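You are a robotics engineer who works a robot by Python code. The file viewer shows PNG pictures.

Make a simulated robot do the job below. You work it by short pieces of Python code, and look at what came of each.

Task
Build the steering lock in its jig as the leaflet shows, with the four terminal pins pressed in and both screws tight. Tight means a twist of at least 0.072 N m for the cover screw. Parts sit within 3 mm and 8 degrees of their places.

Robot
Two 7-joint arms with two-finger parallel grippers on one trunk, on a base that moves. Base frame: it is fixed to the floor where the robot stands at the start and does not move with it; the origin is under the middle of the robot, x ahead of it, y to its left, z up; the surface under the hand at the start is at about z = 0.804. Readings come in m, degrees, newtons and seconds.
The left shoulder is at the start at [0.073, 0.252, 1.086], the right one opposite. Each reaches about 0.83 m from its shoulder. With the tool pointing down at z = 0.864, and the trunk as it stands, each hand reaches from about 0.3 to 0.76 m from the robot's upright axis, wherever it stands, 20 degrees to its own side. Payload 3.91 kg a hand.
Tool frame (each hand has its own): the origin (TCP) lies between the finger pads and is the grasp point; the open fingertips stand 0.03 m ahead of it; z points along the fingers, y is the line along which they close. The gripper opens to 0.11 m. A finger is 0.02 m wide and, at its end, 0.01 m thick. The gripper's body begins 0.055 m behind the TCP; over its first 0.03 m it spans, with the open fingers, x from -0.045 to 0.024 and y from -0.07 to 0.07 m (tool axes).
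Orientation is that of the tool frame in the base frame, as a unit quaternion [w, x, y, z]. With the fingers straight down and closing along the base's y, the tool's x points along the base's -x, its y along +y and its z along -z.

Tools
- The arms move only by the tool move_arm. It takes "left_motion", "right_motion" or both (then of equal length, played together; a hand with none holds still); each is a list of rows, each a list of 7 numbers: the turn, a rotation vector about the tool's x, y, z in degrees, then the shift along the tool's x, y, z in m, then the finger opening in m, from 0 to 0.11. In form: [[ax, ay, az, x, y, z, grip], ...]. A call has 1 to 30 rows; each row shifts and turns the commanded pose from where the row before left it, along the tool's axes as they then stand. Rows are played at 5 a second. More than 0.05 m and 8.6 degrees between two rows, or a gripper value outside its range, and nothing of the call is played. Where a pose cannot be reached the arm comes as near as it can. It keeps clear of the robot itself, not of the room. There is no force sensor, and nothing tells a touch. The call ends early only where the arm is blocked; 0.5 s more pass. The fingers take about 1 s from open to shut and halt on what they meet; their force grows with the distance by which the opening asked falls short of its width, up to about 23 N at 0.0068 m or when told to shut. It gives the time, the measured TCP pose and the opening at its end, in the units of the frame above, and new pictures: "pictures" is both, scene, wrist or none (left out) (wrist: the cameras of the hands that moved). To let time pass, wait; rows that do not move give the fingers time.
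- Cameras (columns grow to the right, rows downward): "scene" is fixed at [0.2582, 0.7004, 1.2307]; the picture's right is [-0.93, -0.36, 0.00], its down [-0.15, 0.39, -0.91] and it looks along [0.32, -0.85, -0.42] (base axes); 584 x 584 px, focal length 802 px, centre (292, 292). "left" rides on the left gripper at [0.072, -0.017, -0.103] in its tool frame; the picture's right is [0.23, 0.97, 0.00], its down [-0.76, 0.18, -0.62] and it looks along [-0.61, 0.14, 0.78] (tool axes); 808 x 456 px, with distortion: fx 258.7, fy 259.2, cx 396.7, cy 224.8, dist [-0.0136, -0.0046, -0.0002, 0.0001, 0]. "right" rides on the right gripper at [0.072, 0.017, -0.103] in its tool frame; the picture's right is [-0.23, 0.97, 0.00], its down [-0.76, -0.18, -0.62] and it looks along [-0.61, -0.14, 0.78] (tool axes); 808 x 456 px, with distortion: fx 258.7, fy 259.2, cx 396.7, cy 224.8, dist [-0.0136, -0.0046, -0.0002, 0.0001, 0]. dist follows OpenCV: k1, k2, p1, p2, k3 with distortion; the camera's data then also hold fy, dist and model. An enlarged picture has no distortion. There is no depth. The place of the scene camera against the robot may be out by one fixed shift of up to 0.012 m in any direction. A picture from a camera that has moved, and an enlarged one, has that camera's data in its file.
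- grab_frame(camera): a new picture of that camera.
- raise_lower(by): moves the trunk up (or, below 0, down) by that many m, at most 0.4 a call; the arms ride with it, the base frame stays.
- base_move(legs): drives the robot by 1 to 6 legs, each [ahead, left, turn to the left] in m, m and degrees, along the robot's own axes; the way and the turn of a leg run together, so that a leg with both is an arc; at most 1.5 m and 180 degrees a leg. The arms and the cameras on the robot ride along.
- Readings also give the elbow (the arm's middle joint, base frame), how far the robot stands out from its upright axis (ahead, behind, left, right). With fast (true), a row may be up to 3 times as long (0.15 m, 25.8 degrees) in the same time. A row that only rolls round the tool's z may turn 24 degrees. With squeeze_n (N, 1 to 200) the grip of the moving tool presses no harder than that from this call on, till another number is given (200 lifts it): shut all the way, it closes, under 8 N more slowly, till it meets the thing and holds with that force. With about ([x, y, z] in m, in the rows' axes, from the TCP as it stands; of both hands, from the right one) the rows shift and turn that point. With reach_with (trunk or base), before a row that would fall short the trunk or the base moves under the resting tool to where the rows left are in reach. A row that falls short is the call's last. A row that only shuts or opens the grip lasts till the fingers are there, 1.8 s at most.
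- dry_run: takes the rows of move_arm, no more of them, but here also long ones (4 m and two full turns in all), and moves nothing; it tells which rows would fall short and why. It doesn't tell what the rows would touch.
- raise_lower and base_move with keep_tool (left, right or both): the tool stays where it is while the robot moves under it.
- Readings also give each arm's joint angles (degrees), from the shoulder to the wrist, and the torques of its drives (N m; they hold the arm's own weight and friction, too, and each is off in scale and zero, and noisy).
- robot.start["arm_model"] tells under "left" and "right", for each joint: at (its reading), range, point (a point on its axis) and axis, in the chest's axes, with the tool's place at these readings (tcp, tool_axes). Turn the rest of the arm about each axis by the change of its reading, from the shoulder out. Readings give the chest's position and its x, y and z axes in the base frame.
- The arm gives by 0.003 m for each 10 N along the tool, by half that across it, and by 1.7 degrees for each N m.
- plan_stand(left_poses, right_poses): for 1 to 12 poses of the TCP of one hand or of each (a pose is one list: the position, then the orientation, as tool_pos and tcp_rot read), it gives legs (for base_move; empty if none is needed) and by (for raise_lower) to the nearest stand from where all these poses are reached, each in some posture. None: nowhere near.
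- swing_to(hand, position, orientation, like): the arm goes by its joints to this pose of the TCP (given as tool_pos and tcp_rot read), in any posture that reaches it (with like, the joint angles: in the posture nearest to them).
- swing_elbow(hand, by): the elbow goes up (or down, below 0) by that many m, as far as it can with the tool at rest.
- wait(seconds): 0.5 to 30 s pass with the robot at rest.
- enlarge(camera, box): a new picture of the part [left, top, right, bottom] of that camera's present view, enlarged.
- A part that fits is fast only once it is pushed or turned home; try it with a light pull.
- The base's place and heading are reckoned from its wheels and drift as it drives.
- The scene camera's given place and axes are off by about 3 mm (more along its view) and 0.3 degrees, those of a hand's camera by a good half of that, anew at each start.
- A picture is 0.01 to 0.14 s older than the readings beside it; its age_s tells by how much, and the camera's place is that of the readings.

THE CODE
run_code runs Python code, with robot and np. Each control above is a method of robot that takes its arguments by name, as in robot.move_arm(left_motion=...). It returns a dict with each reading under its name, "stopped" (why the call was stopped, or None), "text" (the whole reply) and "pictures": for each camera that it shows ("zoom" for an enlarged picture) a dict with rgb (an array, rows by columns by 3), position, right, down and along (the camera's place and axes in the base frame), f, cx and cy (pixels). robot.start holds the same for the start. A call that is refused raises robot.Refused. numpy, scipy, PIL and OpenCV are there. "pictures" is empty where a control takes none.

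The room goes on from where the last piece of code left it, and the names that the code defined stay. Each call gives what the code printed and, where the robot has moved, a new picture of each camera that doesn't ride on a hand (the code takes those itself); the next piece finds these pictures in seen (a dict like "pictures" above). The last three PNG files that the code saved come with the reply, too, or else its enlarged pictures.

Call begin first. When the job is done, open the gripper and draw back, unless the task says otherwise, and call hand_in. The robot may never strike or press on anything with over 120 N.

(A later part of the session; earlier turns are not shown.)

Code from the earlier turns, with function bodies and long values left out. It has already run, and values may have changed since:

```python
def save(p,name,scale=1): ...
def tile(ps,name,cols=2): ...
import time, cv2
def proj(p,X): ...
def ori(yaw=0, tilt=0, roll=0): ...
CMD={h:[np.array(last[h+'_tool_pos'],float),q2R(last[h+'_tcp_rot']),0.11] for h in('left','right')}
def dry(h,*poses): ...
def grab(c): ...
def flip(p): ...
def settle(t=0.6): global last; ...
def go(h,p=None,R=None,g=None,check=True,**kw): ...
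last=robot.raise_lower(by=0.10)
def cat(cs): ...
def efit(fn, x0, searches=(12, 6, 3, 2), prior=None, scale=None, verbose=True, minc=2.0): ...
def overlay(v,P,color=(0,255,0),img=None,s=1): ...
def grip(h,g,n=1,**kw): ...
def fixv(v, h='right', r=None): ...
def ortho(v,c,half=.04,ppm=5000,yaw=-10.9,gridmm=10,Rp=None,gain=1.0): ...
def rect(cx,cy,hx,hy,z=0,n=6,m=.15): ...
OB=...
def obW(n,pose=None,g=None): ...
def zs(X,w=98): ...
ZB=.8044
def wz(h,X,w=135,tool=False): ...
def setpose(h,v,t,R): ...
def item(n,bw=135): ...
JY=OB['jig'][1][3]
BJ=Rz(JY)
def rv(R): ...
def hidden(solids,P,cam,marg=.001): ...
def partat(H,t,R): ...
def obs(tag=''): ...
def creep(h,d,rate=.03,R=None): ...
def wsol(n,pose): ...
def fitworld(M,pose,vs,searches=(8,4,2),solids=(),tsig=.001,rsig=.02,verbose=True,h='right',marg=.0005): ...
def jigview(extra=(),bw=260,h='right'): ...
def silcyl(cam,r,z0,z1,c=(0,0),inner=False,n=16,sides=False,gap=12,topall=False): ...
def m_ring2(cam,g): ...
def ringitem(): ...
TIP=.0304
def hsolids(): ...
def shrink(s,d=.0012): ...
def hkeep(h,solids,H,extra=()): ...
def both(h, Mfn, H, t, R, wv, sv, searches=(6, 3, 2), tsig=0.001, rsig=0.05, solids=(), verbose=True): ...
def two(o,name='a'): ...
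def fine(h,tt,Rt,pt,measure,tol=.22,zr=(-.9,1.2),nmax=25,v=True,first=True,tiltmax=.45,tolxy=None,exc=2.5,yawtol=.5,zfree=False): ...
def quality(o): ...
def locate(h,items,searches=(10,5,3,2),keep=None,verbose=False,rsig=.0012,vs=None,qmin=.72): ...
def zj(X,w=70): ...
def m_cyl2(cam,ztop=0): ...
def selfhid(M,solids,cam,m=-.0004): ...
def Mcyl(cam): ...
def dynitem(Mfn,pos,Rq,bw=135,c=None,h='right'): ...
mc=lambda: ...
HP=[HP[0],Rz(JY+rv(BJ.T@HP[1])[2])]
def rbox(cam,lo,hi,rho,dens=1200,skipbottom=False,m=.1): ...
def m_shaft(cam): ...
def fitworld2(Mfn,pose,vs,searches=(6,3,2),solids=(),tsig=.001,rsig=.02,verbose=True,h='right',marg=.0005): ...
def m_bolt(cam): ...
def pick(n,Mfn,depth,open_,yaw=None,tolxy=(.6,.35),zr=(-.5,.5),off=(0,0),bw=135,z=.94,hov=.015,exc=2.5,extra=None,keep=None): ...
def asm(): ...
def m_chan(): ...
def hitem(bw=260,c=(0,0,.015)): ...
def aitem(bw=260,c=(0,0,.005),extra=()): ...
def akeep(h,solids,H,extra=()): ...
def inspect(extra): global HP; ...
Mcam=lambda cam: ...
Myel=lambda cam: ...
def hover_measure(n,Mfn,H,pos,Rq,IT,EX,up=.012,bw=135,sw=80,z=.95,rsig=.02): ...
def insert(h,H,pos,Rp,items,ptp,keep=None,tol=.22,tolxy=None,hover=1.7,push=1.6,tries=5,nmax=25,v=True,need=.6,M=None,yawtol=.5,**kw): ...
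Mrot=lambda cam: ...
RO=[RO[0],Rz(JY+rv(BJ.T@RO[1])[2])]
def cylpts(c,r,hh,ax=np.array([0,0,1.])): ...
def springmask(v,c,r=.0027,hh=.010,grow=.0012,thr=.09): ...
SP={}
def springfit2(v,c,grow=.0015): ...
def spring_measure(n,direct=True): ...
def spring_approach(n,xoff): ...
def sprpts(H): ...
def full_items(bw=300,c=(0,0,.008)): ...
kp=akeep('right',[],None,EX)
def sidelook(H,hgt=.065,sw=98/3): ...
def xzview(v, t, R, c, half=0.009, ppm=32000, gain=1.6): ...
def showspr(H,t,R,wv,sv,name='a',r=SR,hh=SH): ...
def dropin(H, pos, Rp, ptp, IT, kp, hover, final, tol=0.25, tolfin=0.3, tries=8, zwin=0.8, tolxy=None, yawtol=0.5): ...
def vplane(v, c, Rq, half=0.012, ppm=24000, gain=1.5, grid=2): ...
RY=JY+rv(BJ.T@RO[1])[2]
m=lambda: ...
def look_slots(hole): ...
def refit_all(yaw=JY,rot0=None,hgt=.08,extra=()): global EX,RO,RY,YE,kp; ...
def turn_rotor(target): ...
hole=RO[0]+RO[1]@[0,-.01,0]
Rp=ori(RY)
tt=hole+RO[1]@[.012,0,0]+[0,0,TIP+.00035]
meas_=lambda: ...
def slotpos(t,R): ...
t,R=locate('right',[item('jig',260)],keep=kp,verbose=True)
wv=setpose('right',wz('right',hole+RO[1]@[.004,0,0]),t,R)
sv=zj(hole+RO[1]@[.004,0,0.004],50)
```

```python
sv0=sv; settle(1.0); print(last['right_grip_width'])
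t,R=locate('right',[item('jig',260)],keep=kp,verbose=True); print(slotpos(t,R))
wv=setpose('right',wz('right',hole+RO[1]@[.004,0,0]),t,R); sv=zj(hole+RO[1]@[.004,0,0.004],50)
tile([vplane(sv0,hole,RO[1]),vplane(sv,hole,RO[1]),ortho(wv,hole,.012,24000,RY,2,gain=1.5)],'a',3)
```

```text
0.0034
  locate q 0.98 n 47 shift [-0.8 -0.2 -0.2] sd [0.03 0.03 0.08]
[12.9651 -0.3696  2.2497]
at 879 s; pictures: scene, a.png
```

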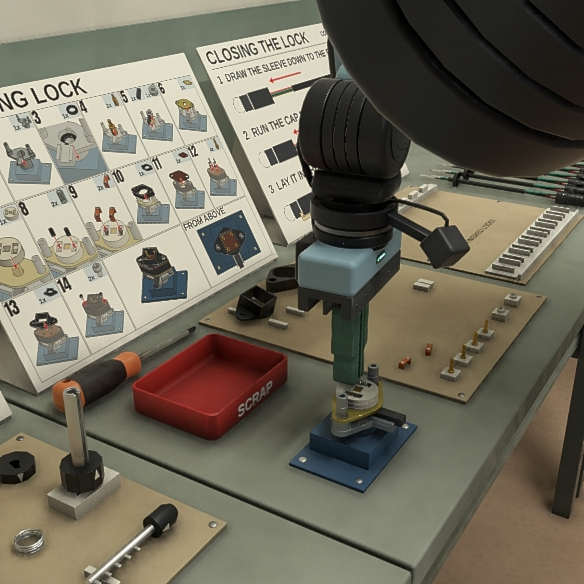

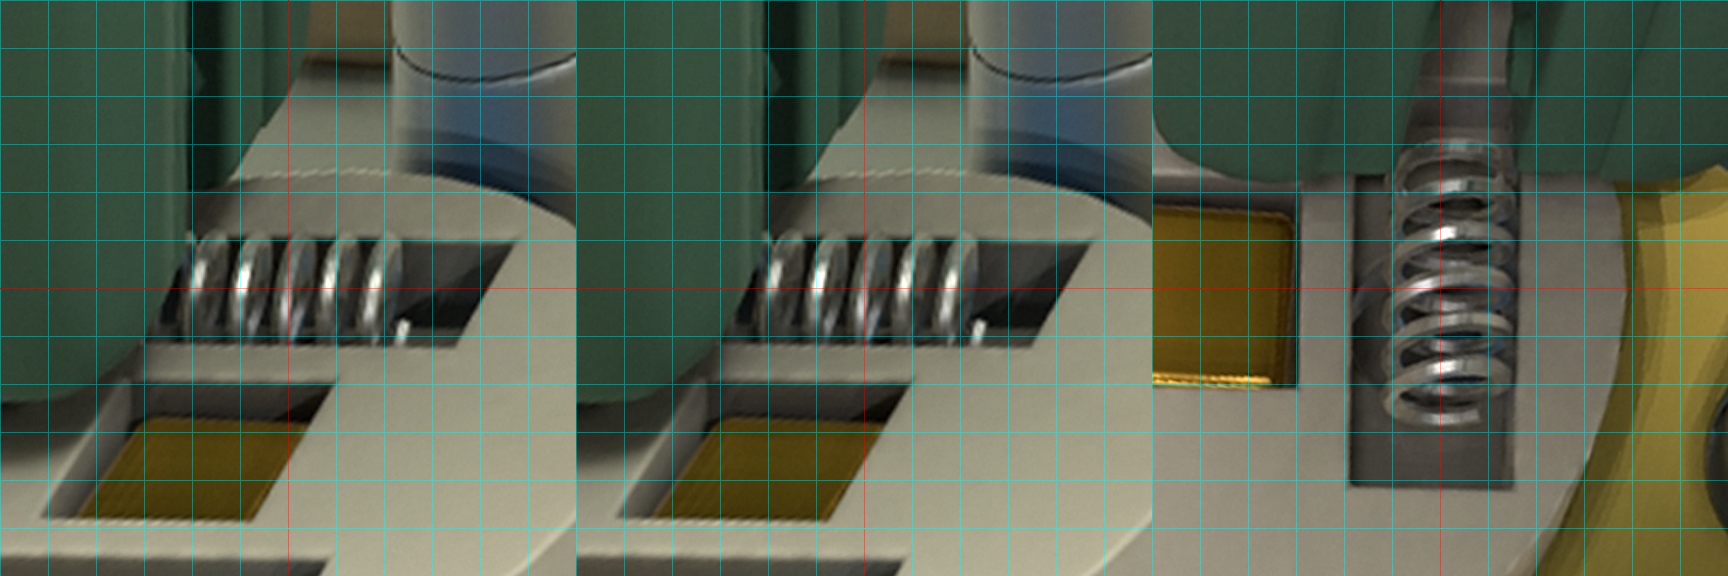

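```python
grip('right',.012,squeeze_n=10); settle(.5)
go('right',CMD['right'][0]+[0,0,.03],step=.01,v=False)
o=refit_all(rot0=7)
print(BJ.T@(RO[0]-HP[0])*1000)
hole=RO[0]+RO[1]@[0,-.01,0]
VS,sv=look_slots(hole)
```

```text
grip 0.0123
grip 0.0799
fit n 168 med 0.18 inl 0.96
pose rel jig [-0.29  0.29 16.83] rot [ 0.23 -0.07  0.17] sd [0.02 0.02 0.02 0.03 0.04 0.02]
q 0.92 pose rel housing [-0.49  0.03 11.19] rot [-0.05 -0.4  -0.11] sd [0.01 0.02 0.03 0.04 0.08 0.03]
q 0.94 pose rel housing [ 0.43  0.01 21.1 ] rot [-0.03 -0.07  4.02] sd [0.01 0.01 0.01 0.05 0.05 0.04]
rotor yaw rel jig 4.191003400811121
[ 0.428   0.0125 21.0953]
grip 0.0799
  locate q 0.92 n 350 shift [-0.  -0.4  0.9] sd [0.01 0.01 0.05]
  locate q 0.88 n 358 shift [0.8 0.2 0.3] sd [0.02 0.03 0.06]
at 889 s; pictures: scene, a.png
```

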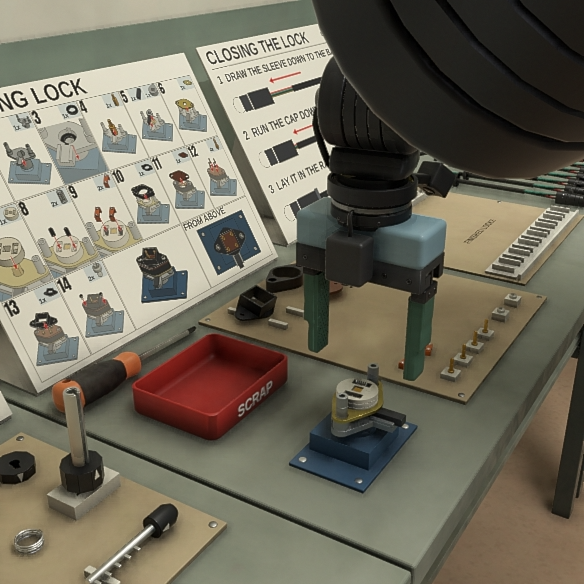

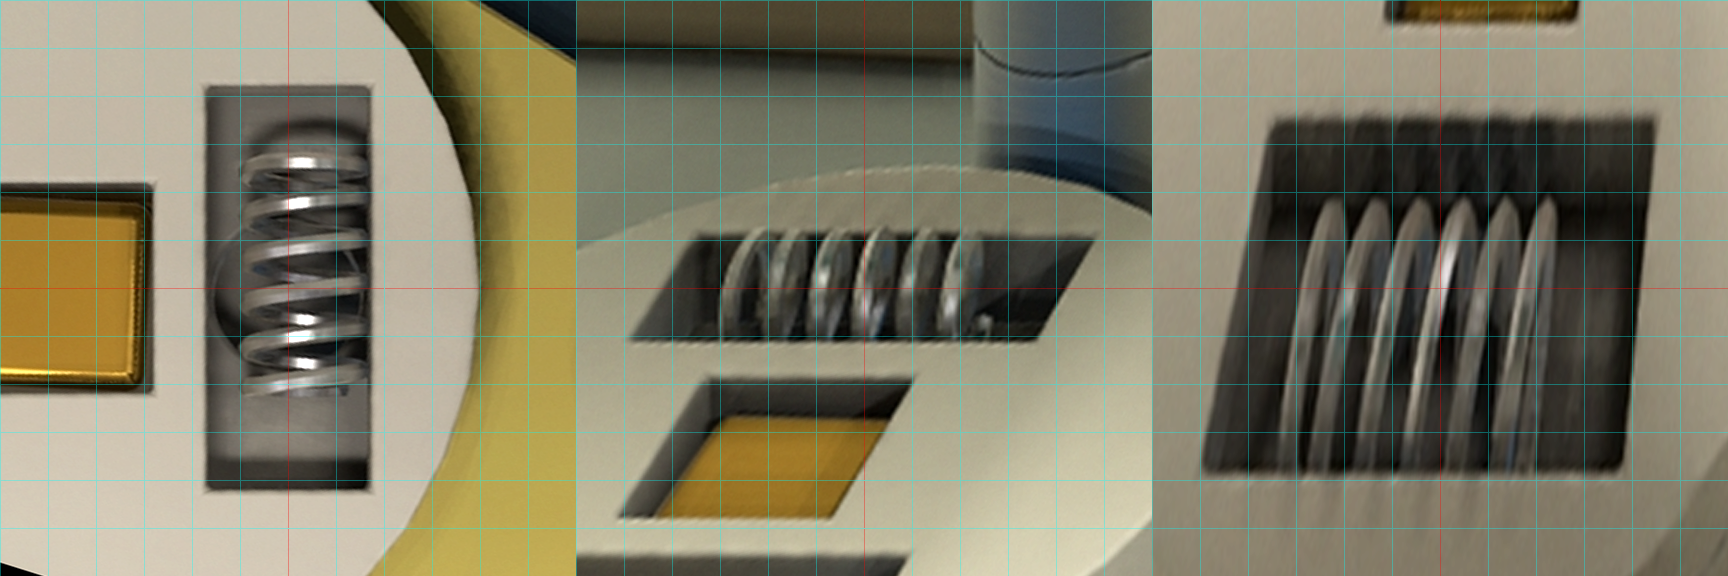

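```python
Rp=ori(RY+90); tt=hole+RO[1]@[.00055,-.0007,0]+[0,0,TIP+.00035]
go('right',tt+[0,0,.03],Rp,v=False); grip('right',.016,squeeze_n=12); settle(.5)
IT=full_items(300,(0,-.004,.008))
t,R,ok=fine('right',tt+[0,0,.006],Rp,(0,0,.03),meas_,tol=.7,zr=(-1,1)); print(locate.q)
t,R,ok=fine('right',tt,Rp,(0,0,.03),meas_,tolxy=(1.5,.45),zr=(-.25,.25),nmax=30,tiltmax=.3); print(locate.q); print(fine.log.round(2))
print(slotpos(t,R), rv(R@Rp.T), last['right_grip_width'], (CMD['right'][0]-t)*1000)
wv=setpose('right',wz('right',hole),t,R); sv=zj(hole+RO[1]@[0,0,0.004],50)
tile([flip(wv),sv],'a')
```

```text
grip 0.016
fine True iters 3 e [-0.46  0.51 -0.48] rot [ 0.12 -0.07 -0.31]
0.8469387755102041
fine True iters 1 e [ 0.44  0.38 -0.17] rot [ 0.11 -0.05 -0.33]
0.8626373626373627
[[-0.48  0.38 -0.16]
 [ 0.44  0.38 -0.17]]
[ 0.7327 -0.1435  0.1753] [ 0.1203 -0.0027 -0.3287] 0.016 [ 0.0706  2.1961 -1.1276]
at 899 s; pictures: scene, a.png
```

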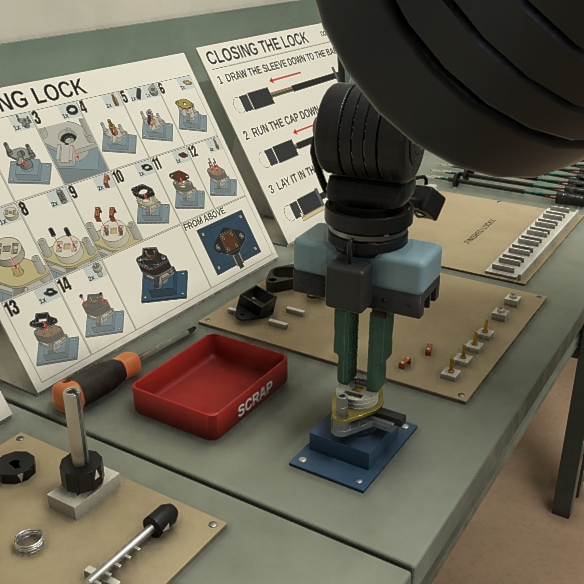

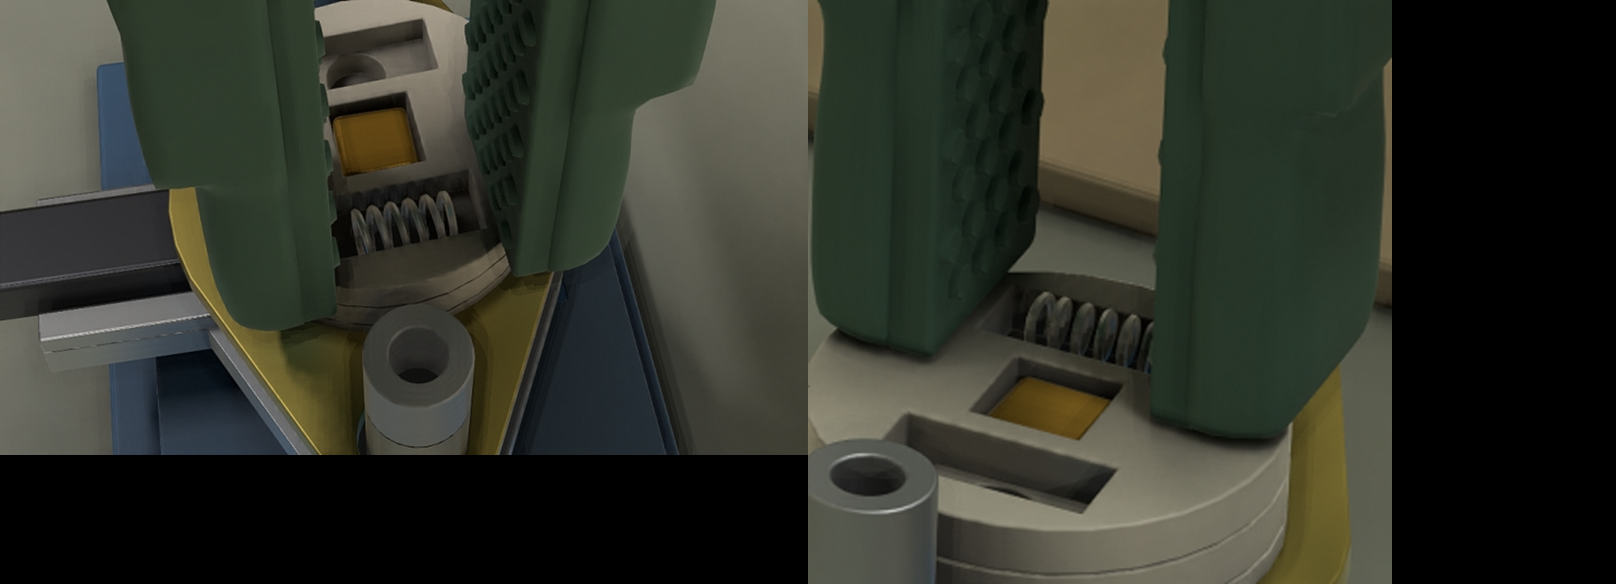

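```python
grip('right',.0085,squeeze_n=2); settle(1.5); print(last['right_grip_width'])
t,R=meas_(); print(slotpos(t,R),locate.q)
wv=setpose('right',wz('right',hole),t,R); sv=zj(hole+RO[1]@[0,0,0.004],50)
tile([flip(wv),sv],'a')
```

```text
grip 0.0095
0.0092
[ 0.6519 -0.0935  0.0546] 0.7872340425531915
at 902 s; pictures: scene, a.png
```

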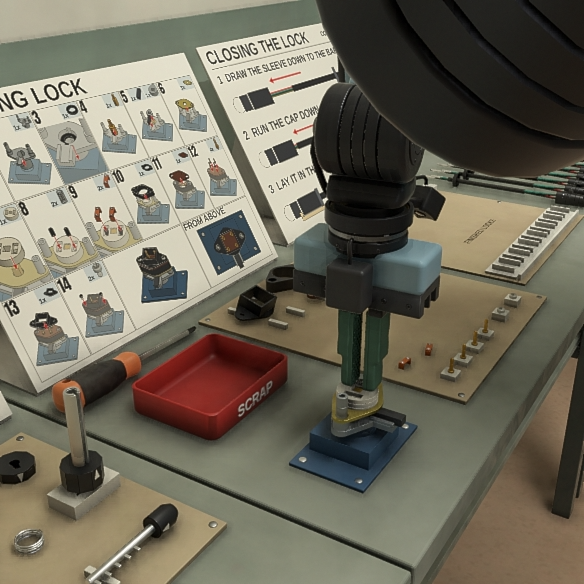

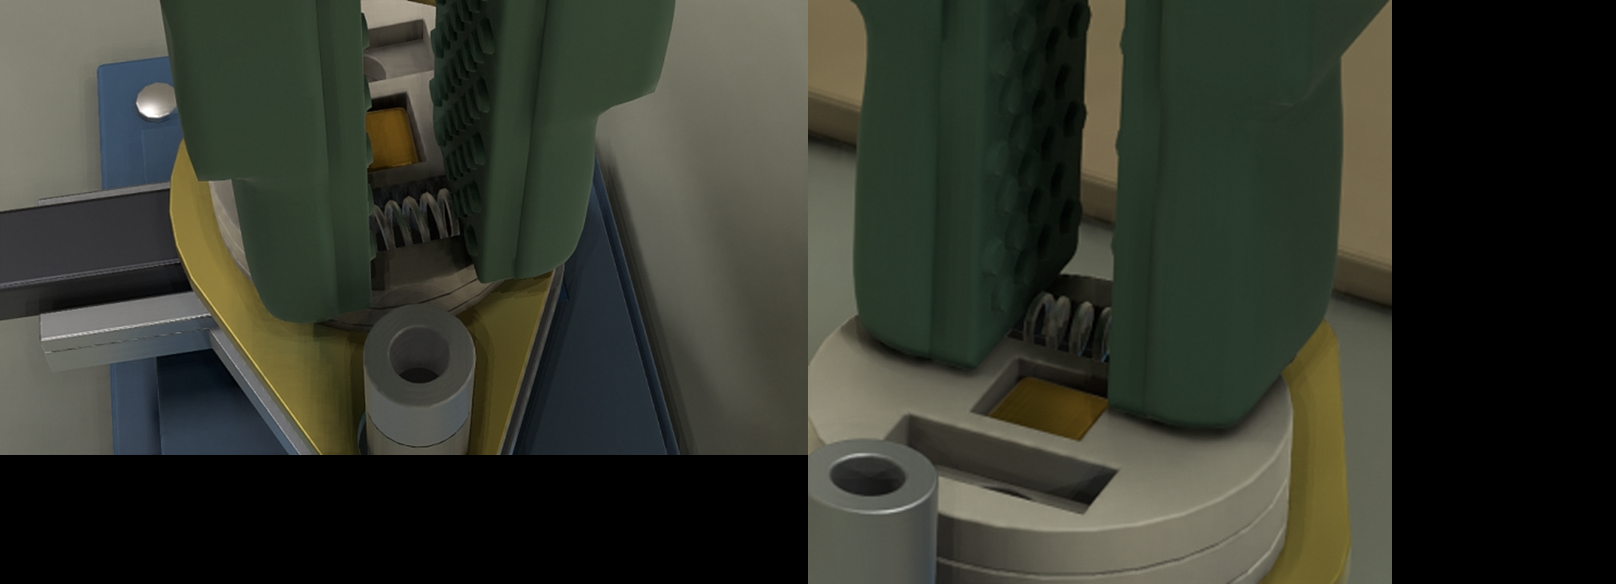

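```python
go('right',CMD['right'][0]+[0,0,.004],step=.002,v=False); settle(.5); print(last['right_grip_width'])
t,R=meas_(); print(slotpos(t,R),locate.q)
wv=setpose('right',wz('right',hole),t,R); sv=zj(hole+RO[1]@[0,0,0.004],50)
tile([flip(wv),sv],'a')
```

```text
0.0092
[0.685  0.0077 3.837 ] 0.8243243243243243
at 903 s; pictures: scene, a.png
```

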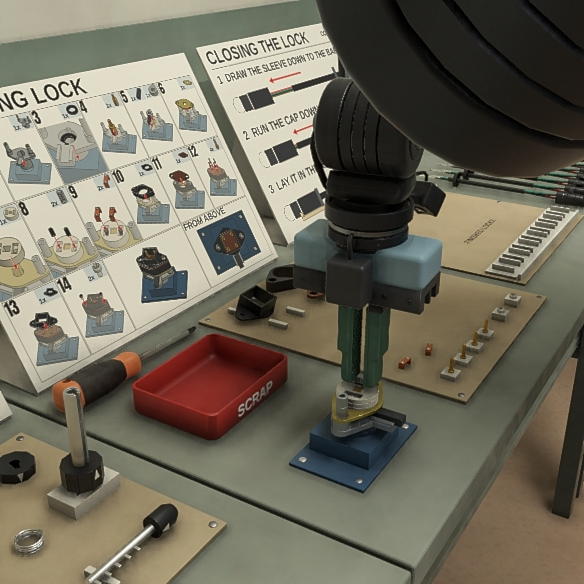

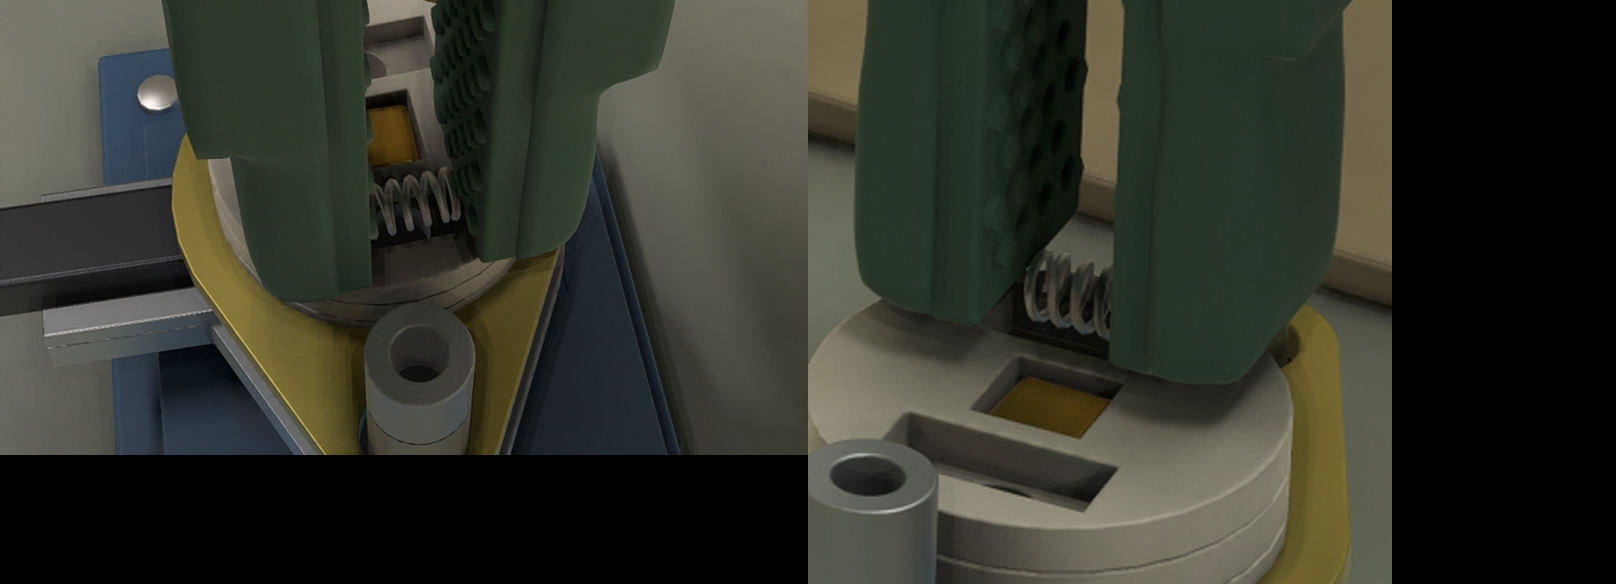

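```python
go('right',CMD['right'][0]+[0,0,.03],step=.006,v=False); print(last['right_grip_width'])
go('right',np.array([.46,-.08,CMD['right'][0][2]]),step=.012,v=False); settle(.5); print(last['right_grip_width'])
v=grab('right'); v=fixv(v,'right') if 'fixv' in globals() else v
save(v,'b',1.5)
print({k:np.round(OB[k][1],4) for k in OB}); print(SP)
```

```text
0.0092
0.0092
{'yel': array([ 0.3835, -0.1595,  0.8074, -8.1906]), 'brown': array([  0.544 ,  -0.1639,   0.8155, -10.8463]), 'spacer': array([  0.6   ,  -0.1746,   0.8194, -15.8196]), 'rotor': array([  0.4334,  -0.0696,   0.8145, -14.0266]), 'cam': array([  0.4942,  -0.0985,   0.8122, -59.2534]), 'housing': array([ 0.5602, -0.2577,  0.8395, -7.8939]), 'ring': array([  0.4331,  -0.2223,   0.8135, -10.9   ]), 'jig': array([  0.4179,   0.1246,   0.8216, -10.7892]), 'pin1': array([  0.3606,  -0.0169,   0.8104, -10.8018]), 'pin2': array([  0.3542,  -0.0502,   0.8105, -10.7739]), 'pin3': array([  0.3478,  -0.0836,   0.8104, -10.8653]), 'pin4': array([  0.3414,  -0.1169,   0.8104, -10.8583]), 'sc1': array([  0.3314,  -0.1689,   0.8137, -10.872 ]), 'sc2': array([  0.323 ,  -0.213 ,   0.8136, -10.8543]), 'r0': array([ 0.6473, -0.0444,  0.8056, -0.0005]), 'r1': array([ 0.3441,  0.0137,  0.8054, -0.0001]), 'r2': array([ 0.2945, -0.2451,  0.8057, -0.0004]), 'r3': array([ 0.5978, -0.3036,  0.8056, -0.0001]), 'cyl': array([ 0.477 , -0.1619,  0.8541, 30.4649]), 'bolt': array([  0.361 ,  -0.2174,   0.8124, -30.6304]), 'br1': array([ 0.409 , -0.0215,  0.8117, 72.6806]), 'br2': array([ 0.392 , -0.0592,  0.8117, 94.8652])}
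{'sp1': array([ 0.4739, -0.2045,  0.8143]), 'sp2': array([ 0.4825, -0.2337,  0.8141])}
at 909 s; pictures: scene, b.png
```

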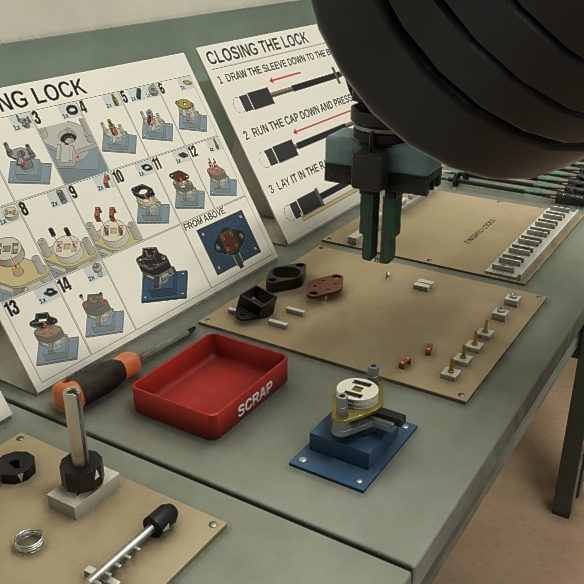

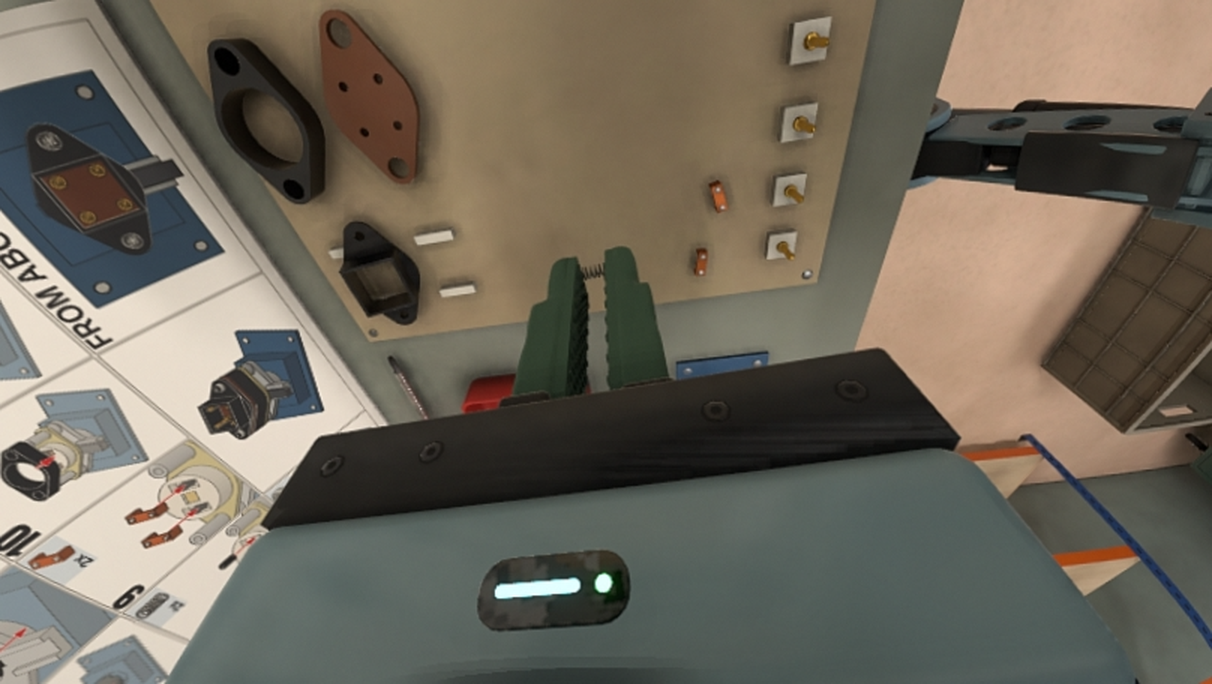

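```python
go('right',np.array([.46,-.19,CMD['right'][0][2]]),step=.012,v=False); settle(.5); print(last['right_grip_width'])
t,R=locate('right',[item('brown',200)],verbose=True)
v=setpose('right',wz('right',np.array([.433,-.222,.81]),135),t,R)
tile([ortho(v,np.array([.433,-.222,ZB+.006]),.025,12000,JY,5),zs(np.array([.433,-.222,.81]),40)],'a')
for nm,p,Rr in [('X\'pick',[.47,-.12,.825],ori(169,-55)),('Xplace',[.50,-.16,.84],ori(JY,35)),('Ypick',[.47,-.11,.825],ori(JY+90,-55)),('Yplace',[.433,-.24,.84],ori(JY+90,35))]:
    print(nm, dry('right',(np.array(p),Rr)))
```

```text
0.0092
  locate q 0.95 n 152 shift [-0.2 -0.1 -0.5] sd [0.07 0.06 0.13]
5 every row is in reach
X'pick {'stopped': None, 'text': 'every row is in reach', 'every row is in reach': '', 'pictures': {}}
5 every row is in reach
Xplace {'stopped': None, 'text': 'every row is in reach', 'every row is in reach': '', 'pictures': {}}
3 every row is in reach
Ypick {'stopped': None, 'text': 'every row is in reach', 'every row is in reach': '', 'pictures': {}}
2 every row is in reach
Yplace {'stopped': None, 'text': 'every row is in reach', 'every row is in reach': '', 'pictures': {}}
at 912 s; pictures: scene, a.png
```

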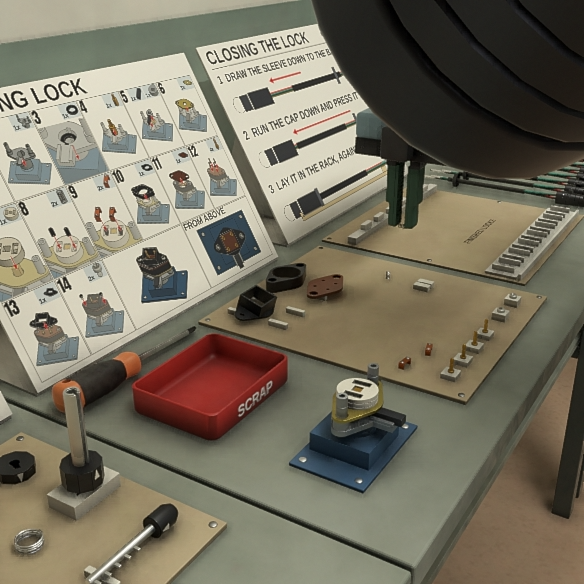

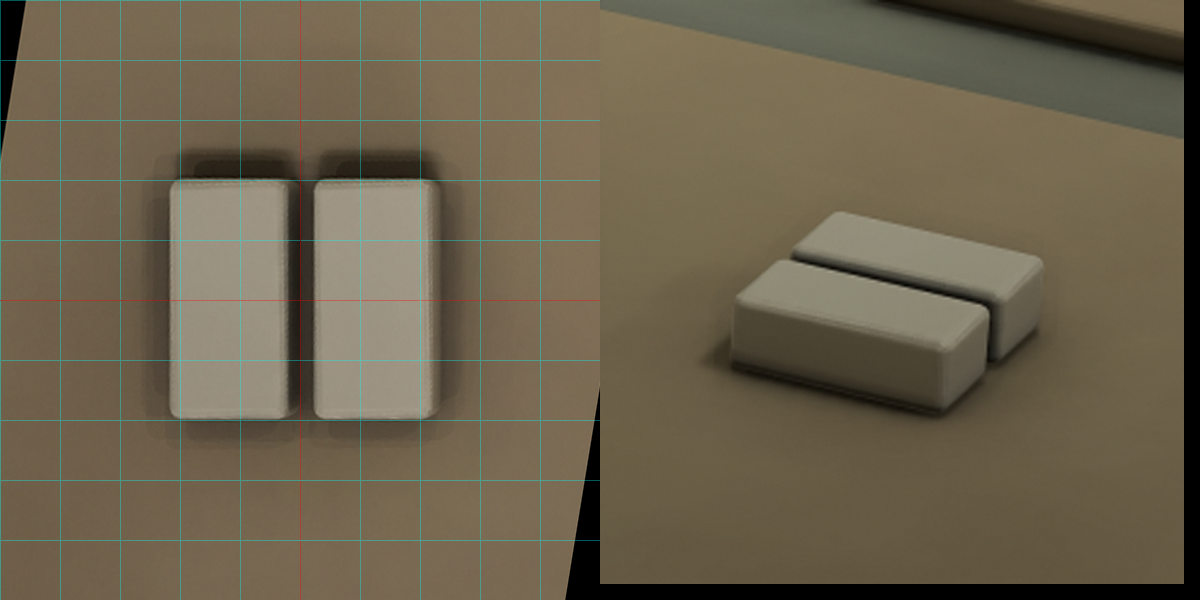

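```python
def m_stand(g): return cat(rect(0,0,g[0],g[1],n=12))
OB['stand']=[m_stand,np.array([.433,-.2224,ZB+.0056,JY]),np.array([.00985,.01095])]
def fn(x): return [(v,*obW('stand',np.r_[x[0],x[1],ZB+.0056,x[2]],x[3:5]))]
x=efit(fn,np.r_[.433,-.2224,JY,.00985,.01095],(5,3,2)); print(x)
OB['stand'][1]=np.r_[x[0],x[1],ZB+.0056,JY]; OB['stand'][2]=x[3:5]
ST=np.r_[x[0],x[1],ZB+.006]
Rp=ori(JY+90)
# spring: tool x +0.65, axis 1.0 mm beyond the fingertips
Hs=np.array([.00065,.0001,TIP+.001]); tgt=ST+BJ@[.003,0,.00245]; tt=tgt-Rp@Hs
go('right',tt+[0,0,.02],Rp,step=.012,v=False); settle(.5)
mb=lambda:locate('right',[item('brown',200)])
t,R,ok=fine('right',tt+[0,0,.004],Rp,Hs,mb,tolxy=(.4,.8),zr=(-1,1)); print(locate.q,last['right_grip_width'])
wv=setpose('right',wz('right',ST),t,R); sv=zs(ST+[0,0,.004],40)
tile([flip(overlay(wv,np.vstack([obW('stand')[0],cylpts(t+R@(Hs+[0,.005,0]),.00265,.01,R[:,1])]))),sv],'a')
```

```text
fit n 46 med 0.08 inl 0.96
[  0.433   -0.2223 -10.7439   0.01     0.0107]
fine True iters 7 e [-0.12  0.38  0.17] rot [ 0.01  0.03 -0.24]
1.0 0.0092
Traceback (most recent call last):
  File "code106", line 14, in <module>
    tile([flip(overlay(wv,np.vstack([obW('stand')[0],cylpts(t+R@(Hs+[0,.005,0]),.00265,.01,R[:,1])]))),sv],'a')
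          ~~~~^^^^^^^^^^^^^^^^^^^^^^^^^^^^^^^^^^^^^^^^^^^^^^^^^^^^^^^^^^^^^^^^^^^^^^^^^^^^^^^^^^^^^^^^
  File "code6", line 4, in flip
    def flip(p): return p['rgb'][::-1,::-1]
                        ~^^^^^^^
IndexError: only integers, slices (`:`), ellipsis (`...`), numpy.newaxis (`None`) and integer or boolean arrays are valid indices
at 921 s; pictures: scene, 2218_zoom.png, 2219_zoom.png, 2220_zoom.png
```

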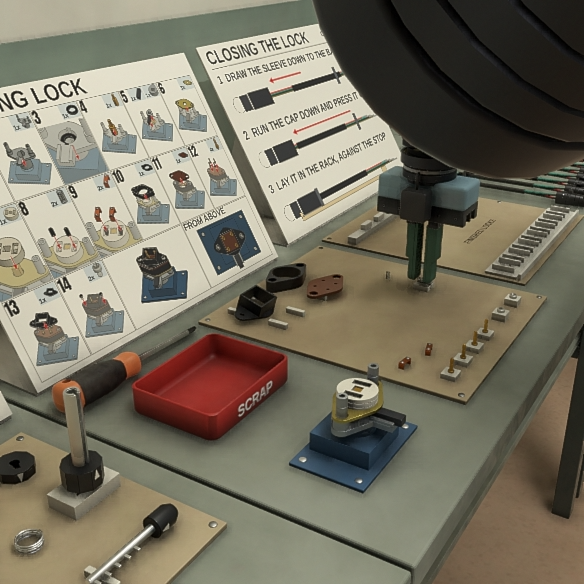

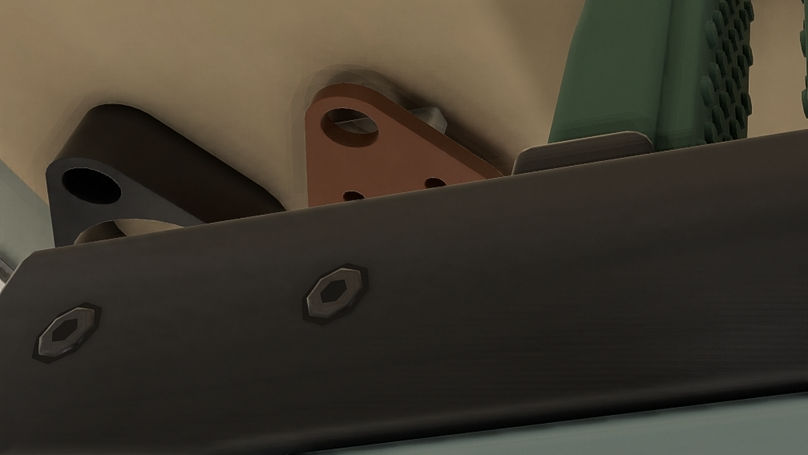

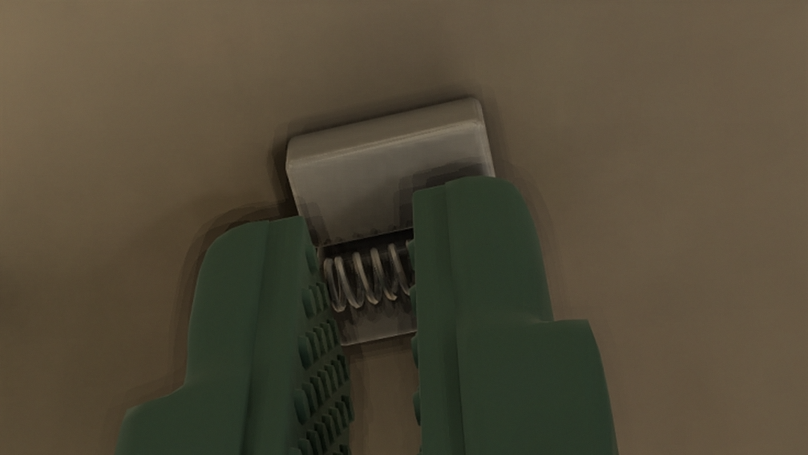

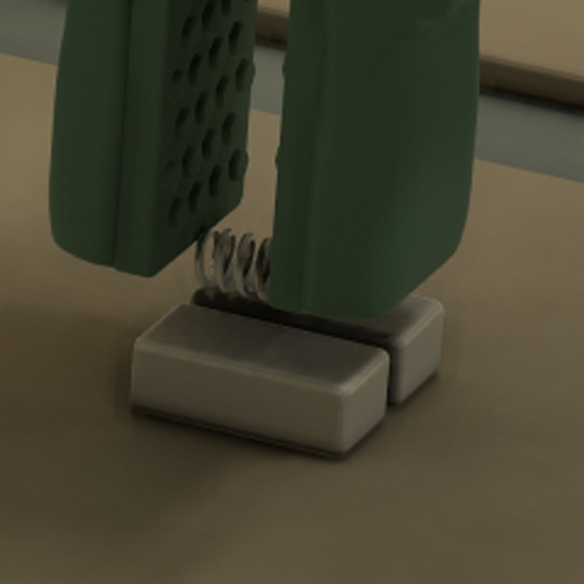

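```python
print(locate.sd*1000)
ms=lambda:locate('right',[item('stand',135),item('brown',200)])
t2,R2=ms(); print((t2-t)*1000,locate.q,locate.sd*1000, BJ.T@(t2+R2@Hs-tgt)*1000)
wv=setpose('right',wz('right',ST),t2,R2)
def ov(v,P,gain=1.5,col=(255,0,0),s=1):
    im=np.clip(v['rgb']*gain,0,255).astype(np.uint8).copy()
    if s!=1: im=cv2.resize(im,None,fx=s,fy=s,interpolation=cv2.INTER_CUBIC)
    for a,b in np.atleast_2d(proj(v,P)): cv2.circle(im,(int((a*s-.5)*16),int((b*s-.5)*16)),16,col,-1,cv2.LINE_AA,4)
    return im
gr=np.vstack([ST+BJ@[x,y,0] for x in np.linspace(-.01,.01,11) for y in (-.001,.001)])
save(ov(wv,np.vstack([obW('stand')[0],gr,cylpts(t2+R2@(Hs+[0,.005,0]),.00265,.01,R2[:,1])]),s=2)[::-1,::-1],'a')
```

```text
[0.3824 0.259  0.3943 0.7294 0.7144 0.7192]
[ 0.1682 -0.0226 -0.166 ] 0.925 [0.0502 0.0429 0.0852 0.7175 0.7413 0.3619] [-0.1406  0.2569  4.0015]
at 921 s; pictures: a.png
```

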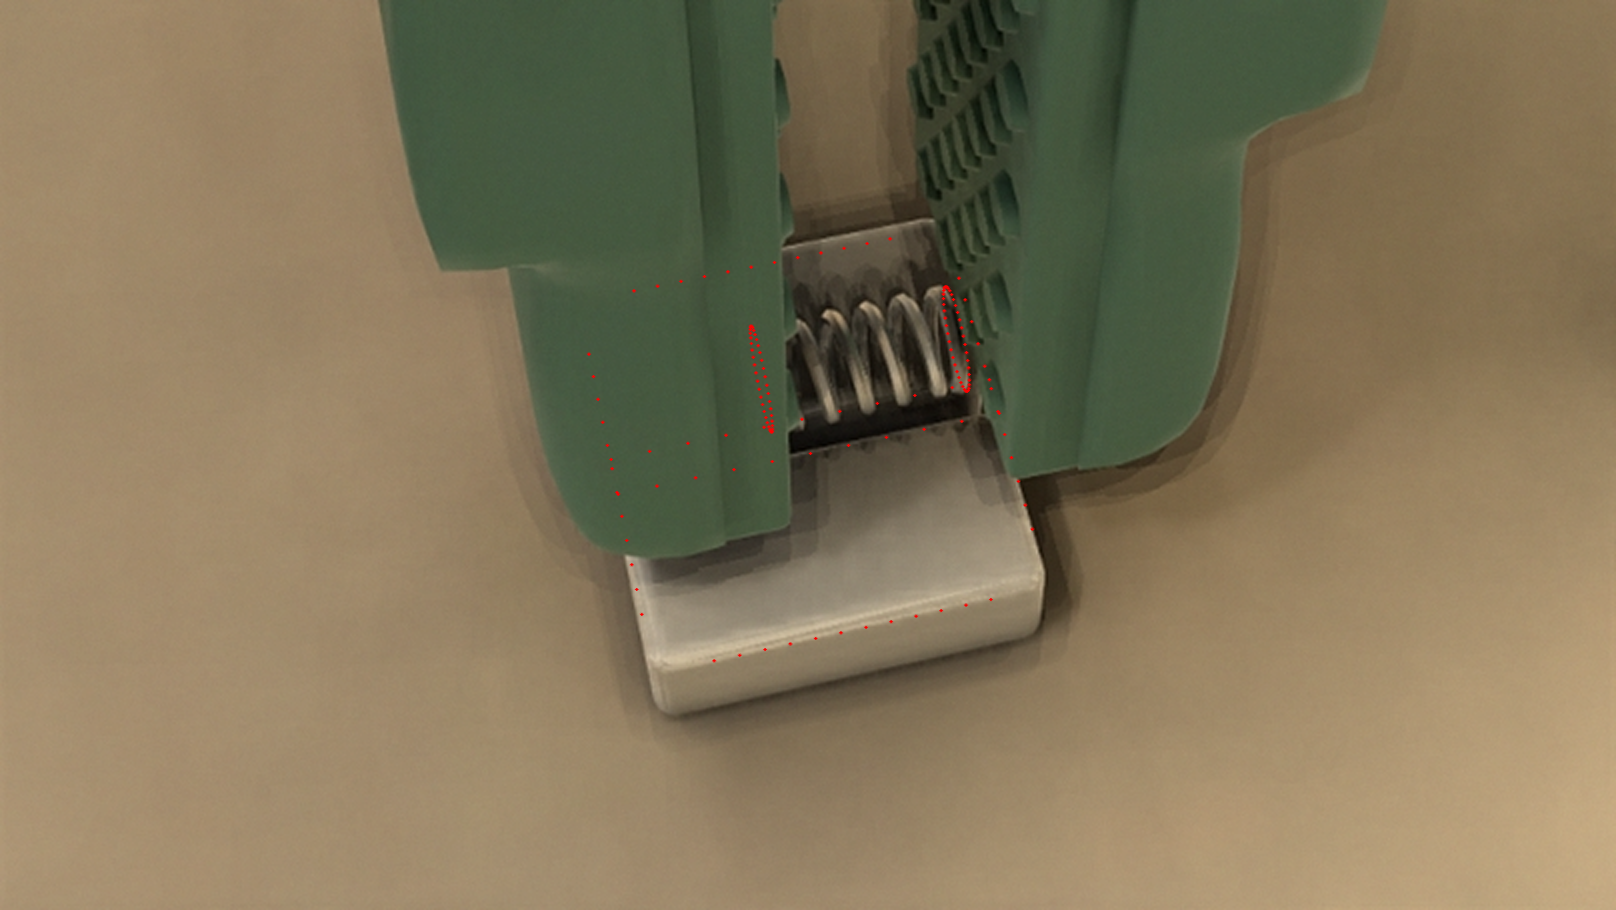

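```python
OB['stand'][2]=np.array([.010,.0109]); OB['stand'][1][:2]+=(BJ@[0,.0002,0])[:2]; ST=np.r_[OB['stand'][1][:2],ZB+.006]
tgt=ST+BJ@[.003,0,.00245]; tt=tgt-Rp@Hs
t,R,ok=fine('right',tt+[0,0,.0005],Rp,Hs,ms,tolxy=(.4,1.2),zr=(-.7,.45)); print(locate.q,last['right_grip_width'], BJ.T@(t+R@Hs-tgt)*1000)
sv0=zs(ST+[0,0,.004],40)
grip('right',.014); settle(1.)
wv=setpose('right',wz('right',ST),t,R); sv=zs(ST+[0,0,.004],40)
tile([flip(wv),sv0,sv],'a',3)
```

```text
fine True iters 5 e [-0.21 -0.16 -0.31] rot [-0.1  -0.48 -0.25]
1.0 0.0094 [-0.0784 -0.2483  0.1904]
grip 0.0144
at 928 s; pictures: scene
```

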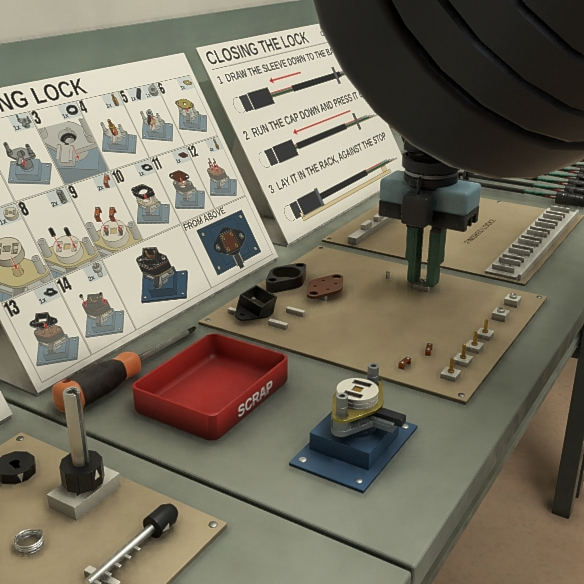

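```python
tile([flip(wv),sv0,sv],'b',3)
go('right',CMD['right'][0]+[0,0,.03],step=.008,v=False); grip('right',.05,squeeze_n=12); settle(.5)
t,R=ms(); print(locate.q)
wv=setpose('right',wz('right',ST),t,R); sv=zs(ST+[0,0,.004],40)
tile([ortho(wv,ST+[0,0,.00245],.015,20000,JY,2,gain=1.4),sv],'c')
```

```text
grip 0.0501
0.8571428571428571
at 930 s; pictures: scene, c.png
```

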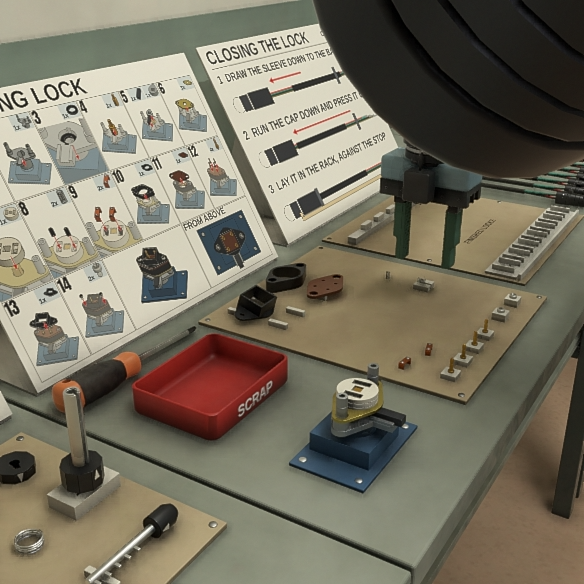

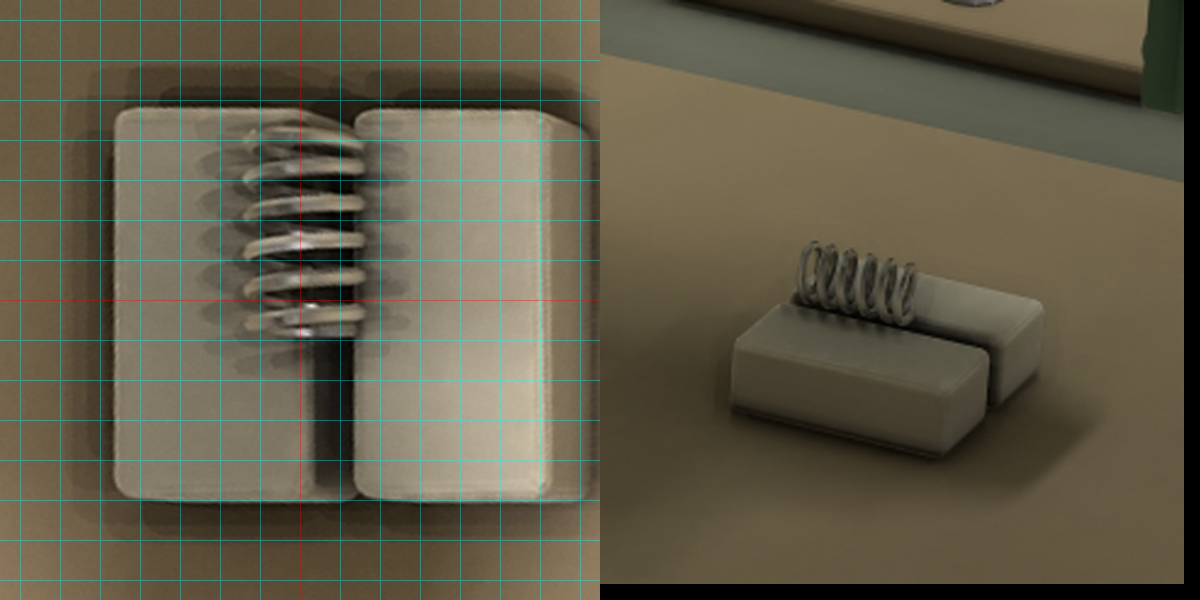

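```python
Rp=ori(JY+180,-55); A=np.array([-.010,0,TIP]); tA=ST+BJ@[.0011,-.0002,.0003]; tt=tA-Rp@A
go('right',np.array([.433,-.2224,.93]),v=False)
go('right',np.array([.42,-.2224,.93]),ori(JY+180,0),v=False)
go('right',tt+[0,0,.07],Rp,v=False); grip('right',.011,squeeze_n=12)
go('right',tt+[0,0,.025],Rp,step=.012,v=False); settle(.5)
print({k:v for k,v in last.items() if 'right' in k and ('joint' in k or 'elbow' in k)})
t,R=ms(); print(locate.q,locate.sd*1000,BJ.T@(t+R@A-tA)*1000)
tile([ov(locate.o[0][0],locate.o[0][1])[::-1,::-1],ov(locate.o[1][0],locate.o[1][1])[::-1,::-1]],'a')
```

```text
grip 0.0109
{'right_joint angles': [97.5, 43.2, -127.1, 132.6, -0.6, -93.4, -57.3], 'right_joint torques': [15.21, 2.0, 5.31, 3.19, -0.69, -0.4, -0.03], 'right_elbow': [0.2969, -0.463, 1.1143]}
0.860233148073811 [0.0999 0.0703 0.1711 0.9106 1.7423 0.8425] [ 0.7435 -3.3929 25.0016]
at 940 s; pictures: scene, a.png
```

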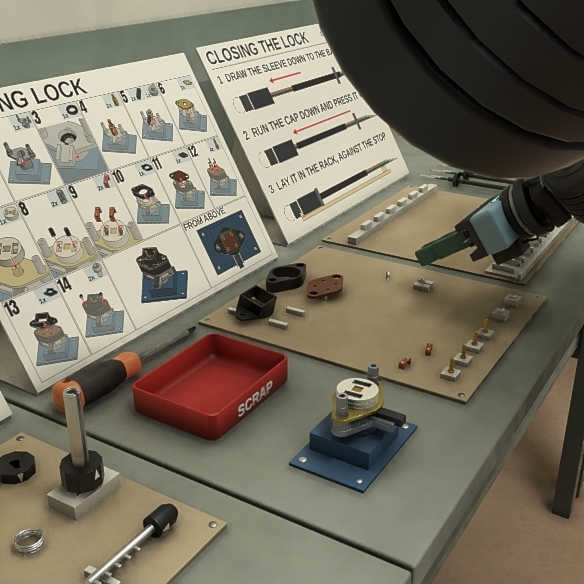

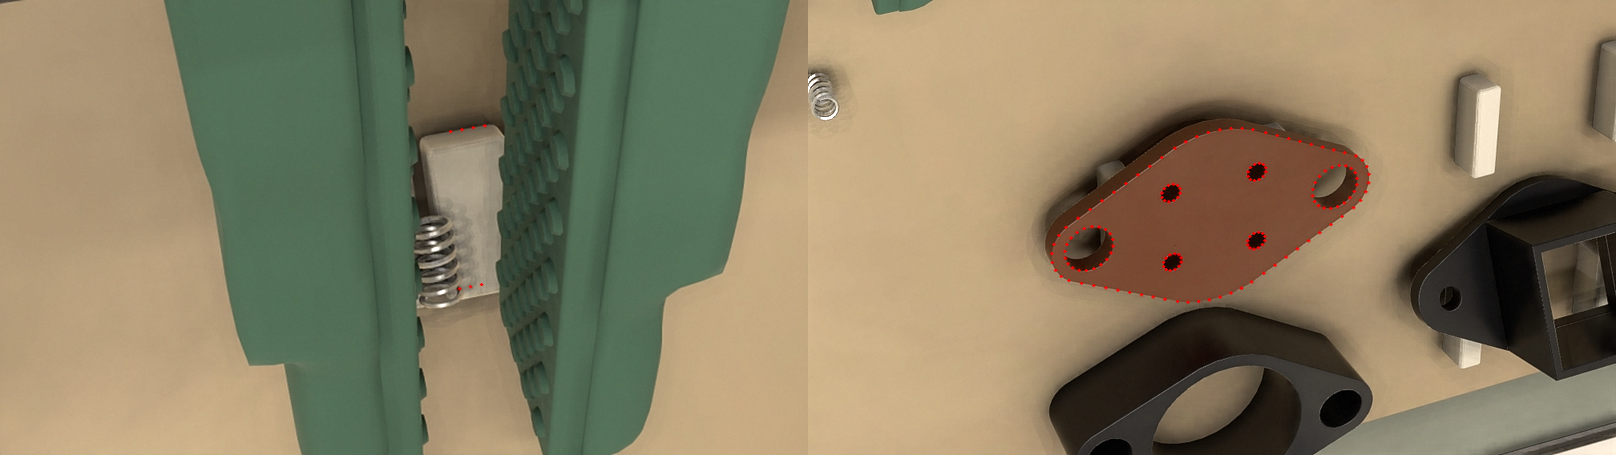

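```python
grip('right',.04,squeeze_n=12); settle(.5)
def m_stand(g): return cat(rect(0,g[1]/2+.0005,g[0],g[1]/2-.0005,n=10)+rect(0,-g[1]/2-.0005,g[0],g[1]/2-.0005,n=10))
OB['stand'][0]=m_stand; OB['stand'][2]=np.array([.0099,.0109]); OB['stand'][1][2]=ZB+.0057
sprsol=[cylpts(ST+BJ@[.0085,-.0002,.00245],.0028,.0104,BJ[:,0])]
ks=lambda P,cam:~hidden(sprsol,P,cam,.0004)
ms=lambda:locate('right',[item('stand',135),item('brown',200)],keep=ks,rsig=.003)
t,R=ms(); print(locate.q,locate.sd*1000,BJ.T@(t+R@A-tA)*1000, rv(R@Rp.T))
tile([ov(locate.o[0][0],np.vstack([locate.o[0][1],sprsol[0]]))[::-1,::-1],ov(locate.o[1][0],locate.o[1][1])[::-1,::-1]],'a')
```

```text
grip 0.0397
0.8341013824884793 [0.0667 0.0217 0.1297 0.6377 1.2633 0.1603] [-1.3223 -2.7419 26.66  ] [-0.2716 -0.5156 -0.1812]
at 941 s; pictures: scene, a.png
```

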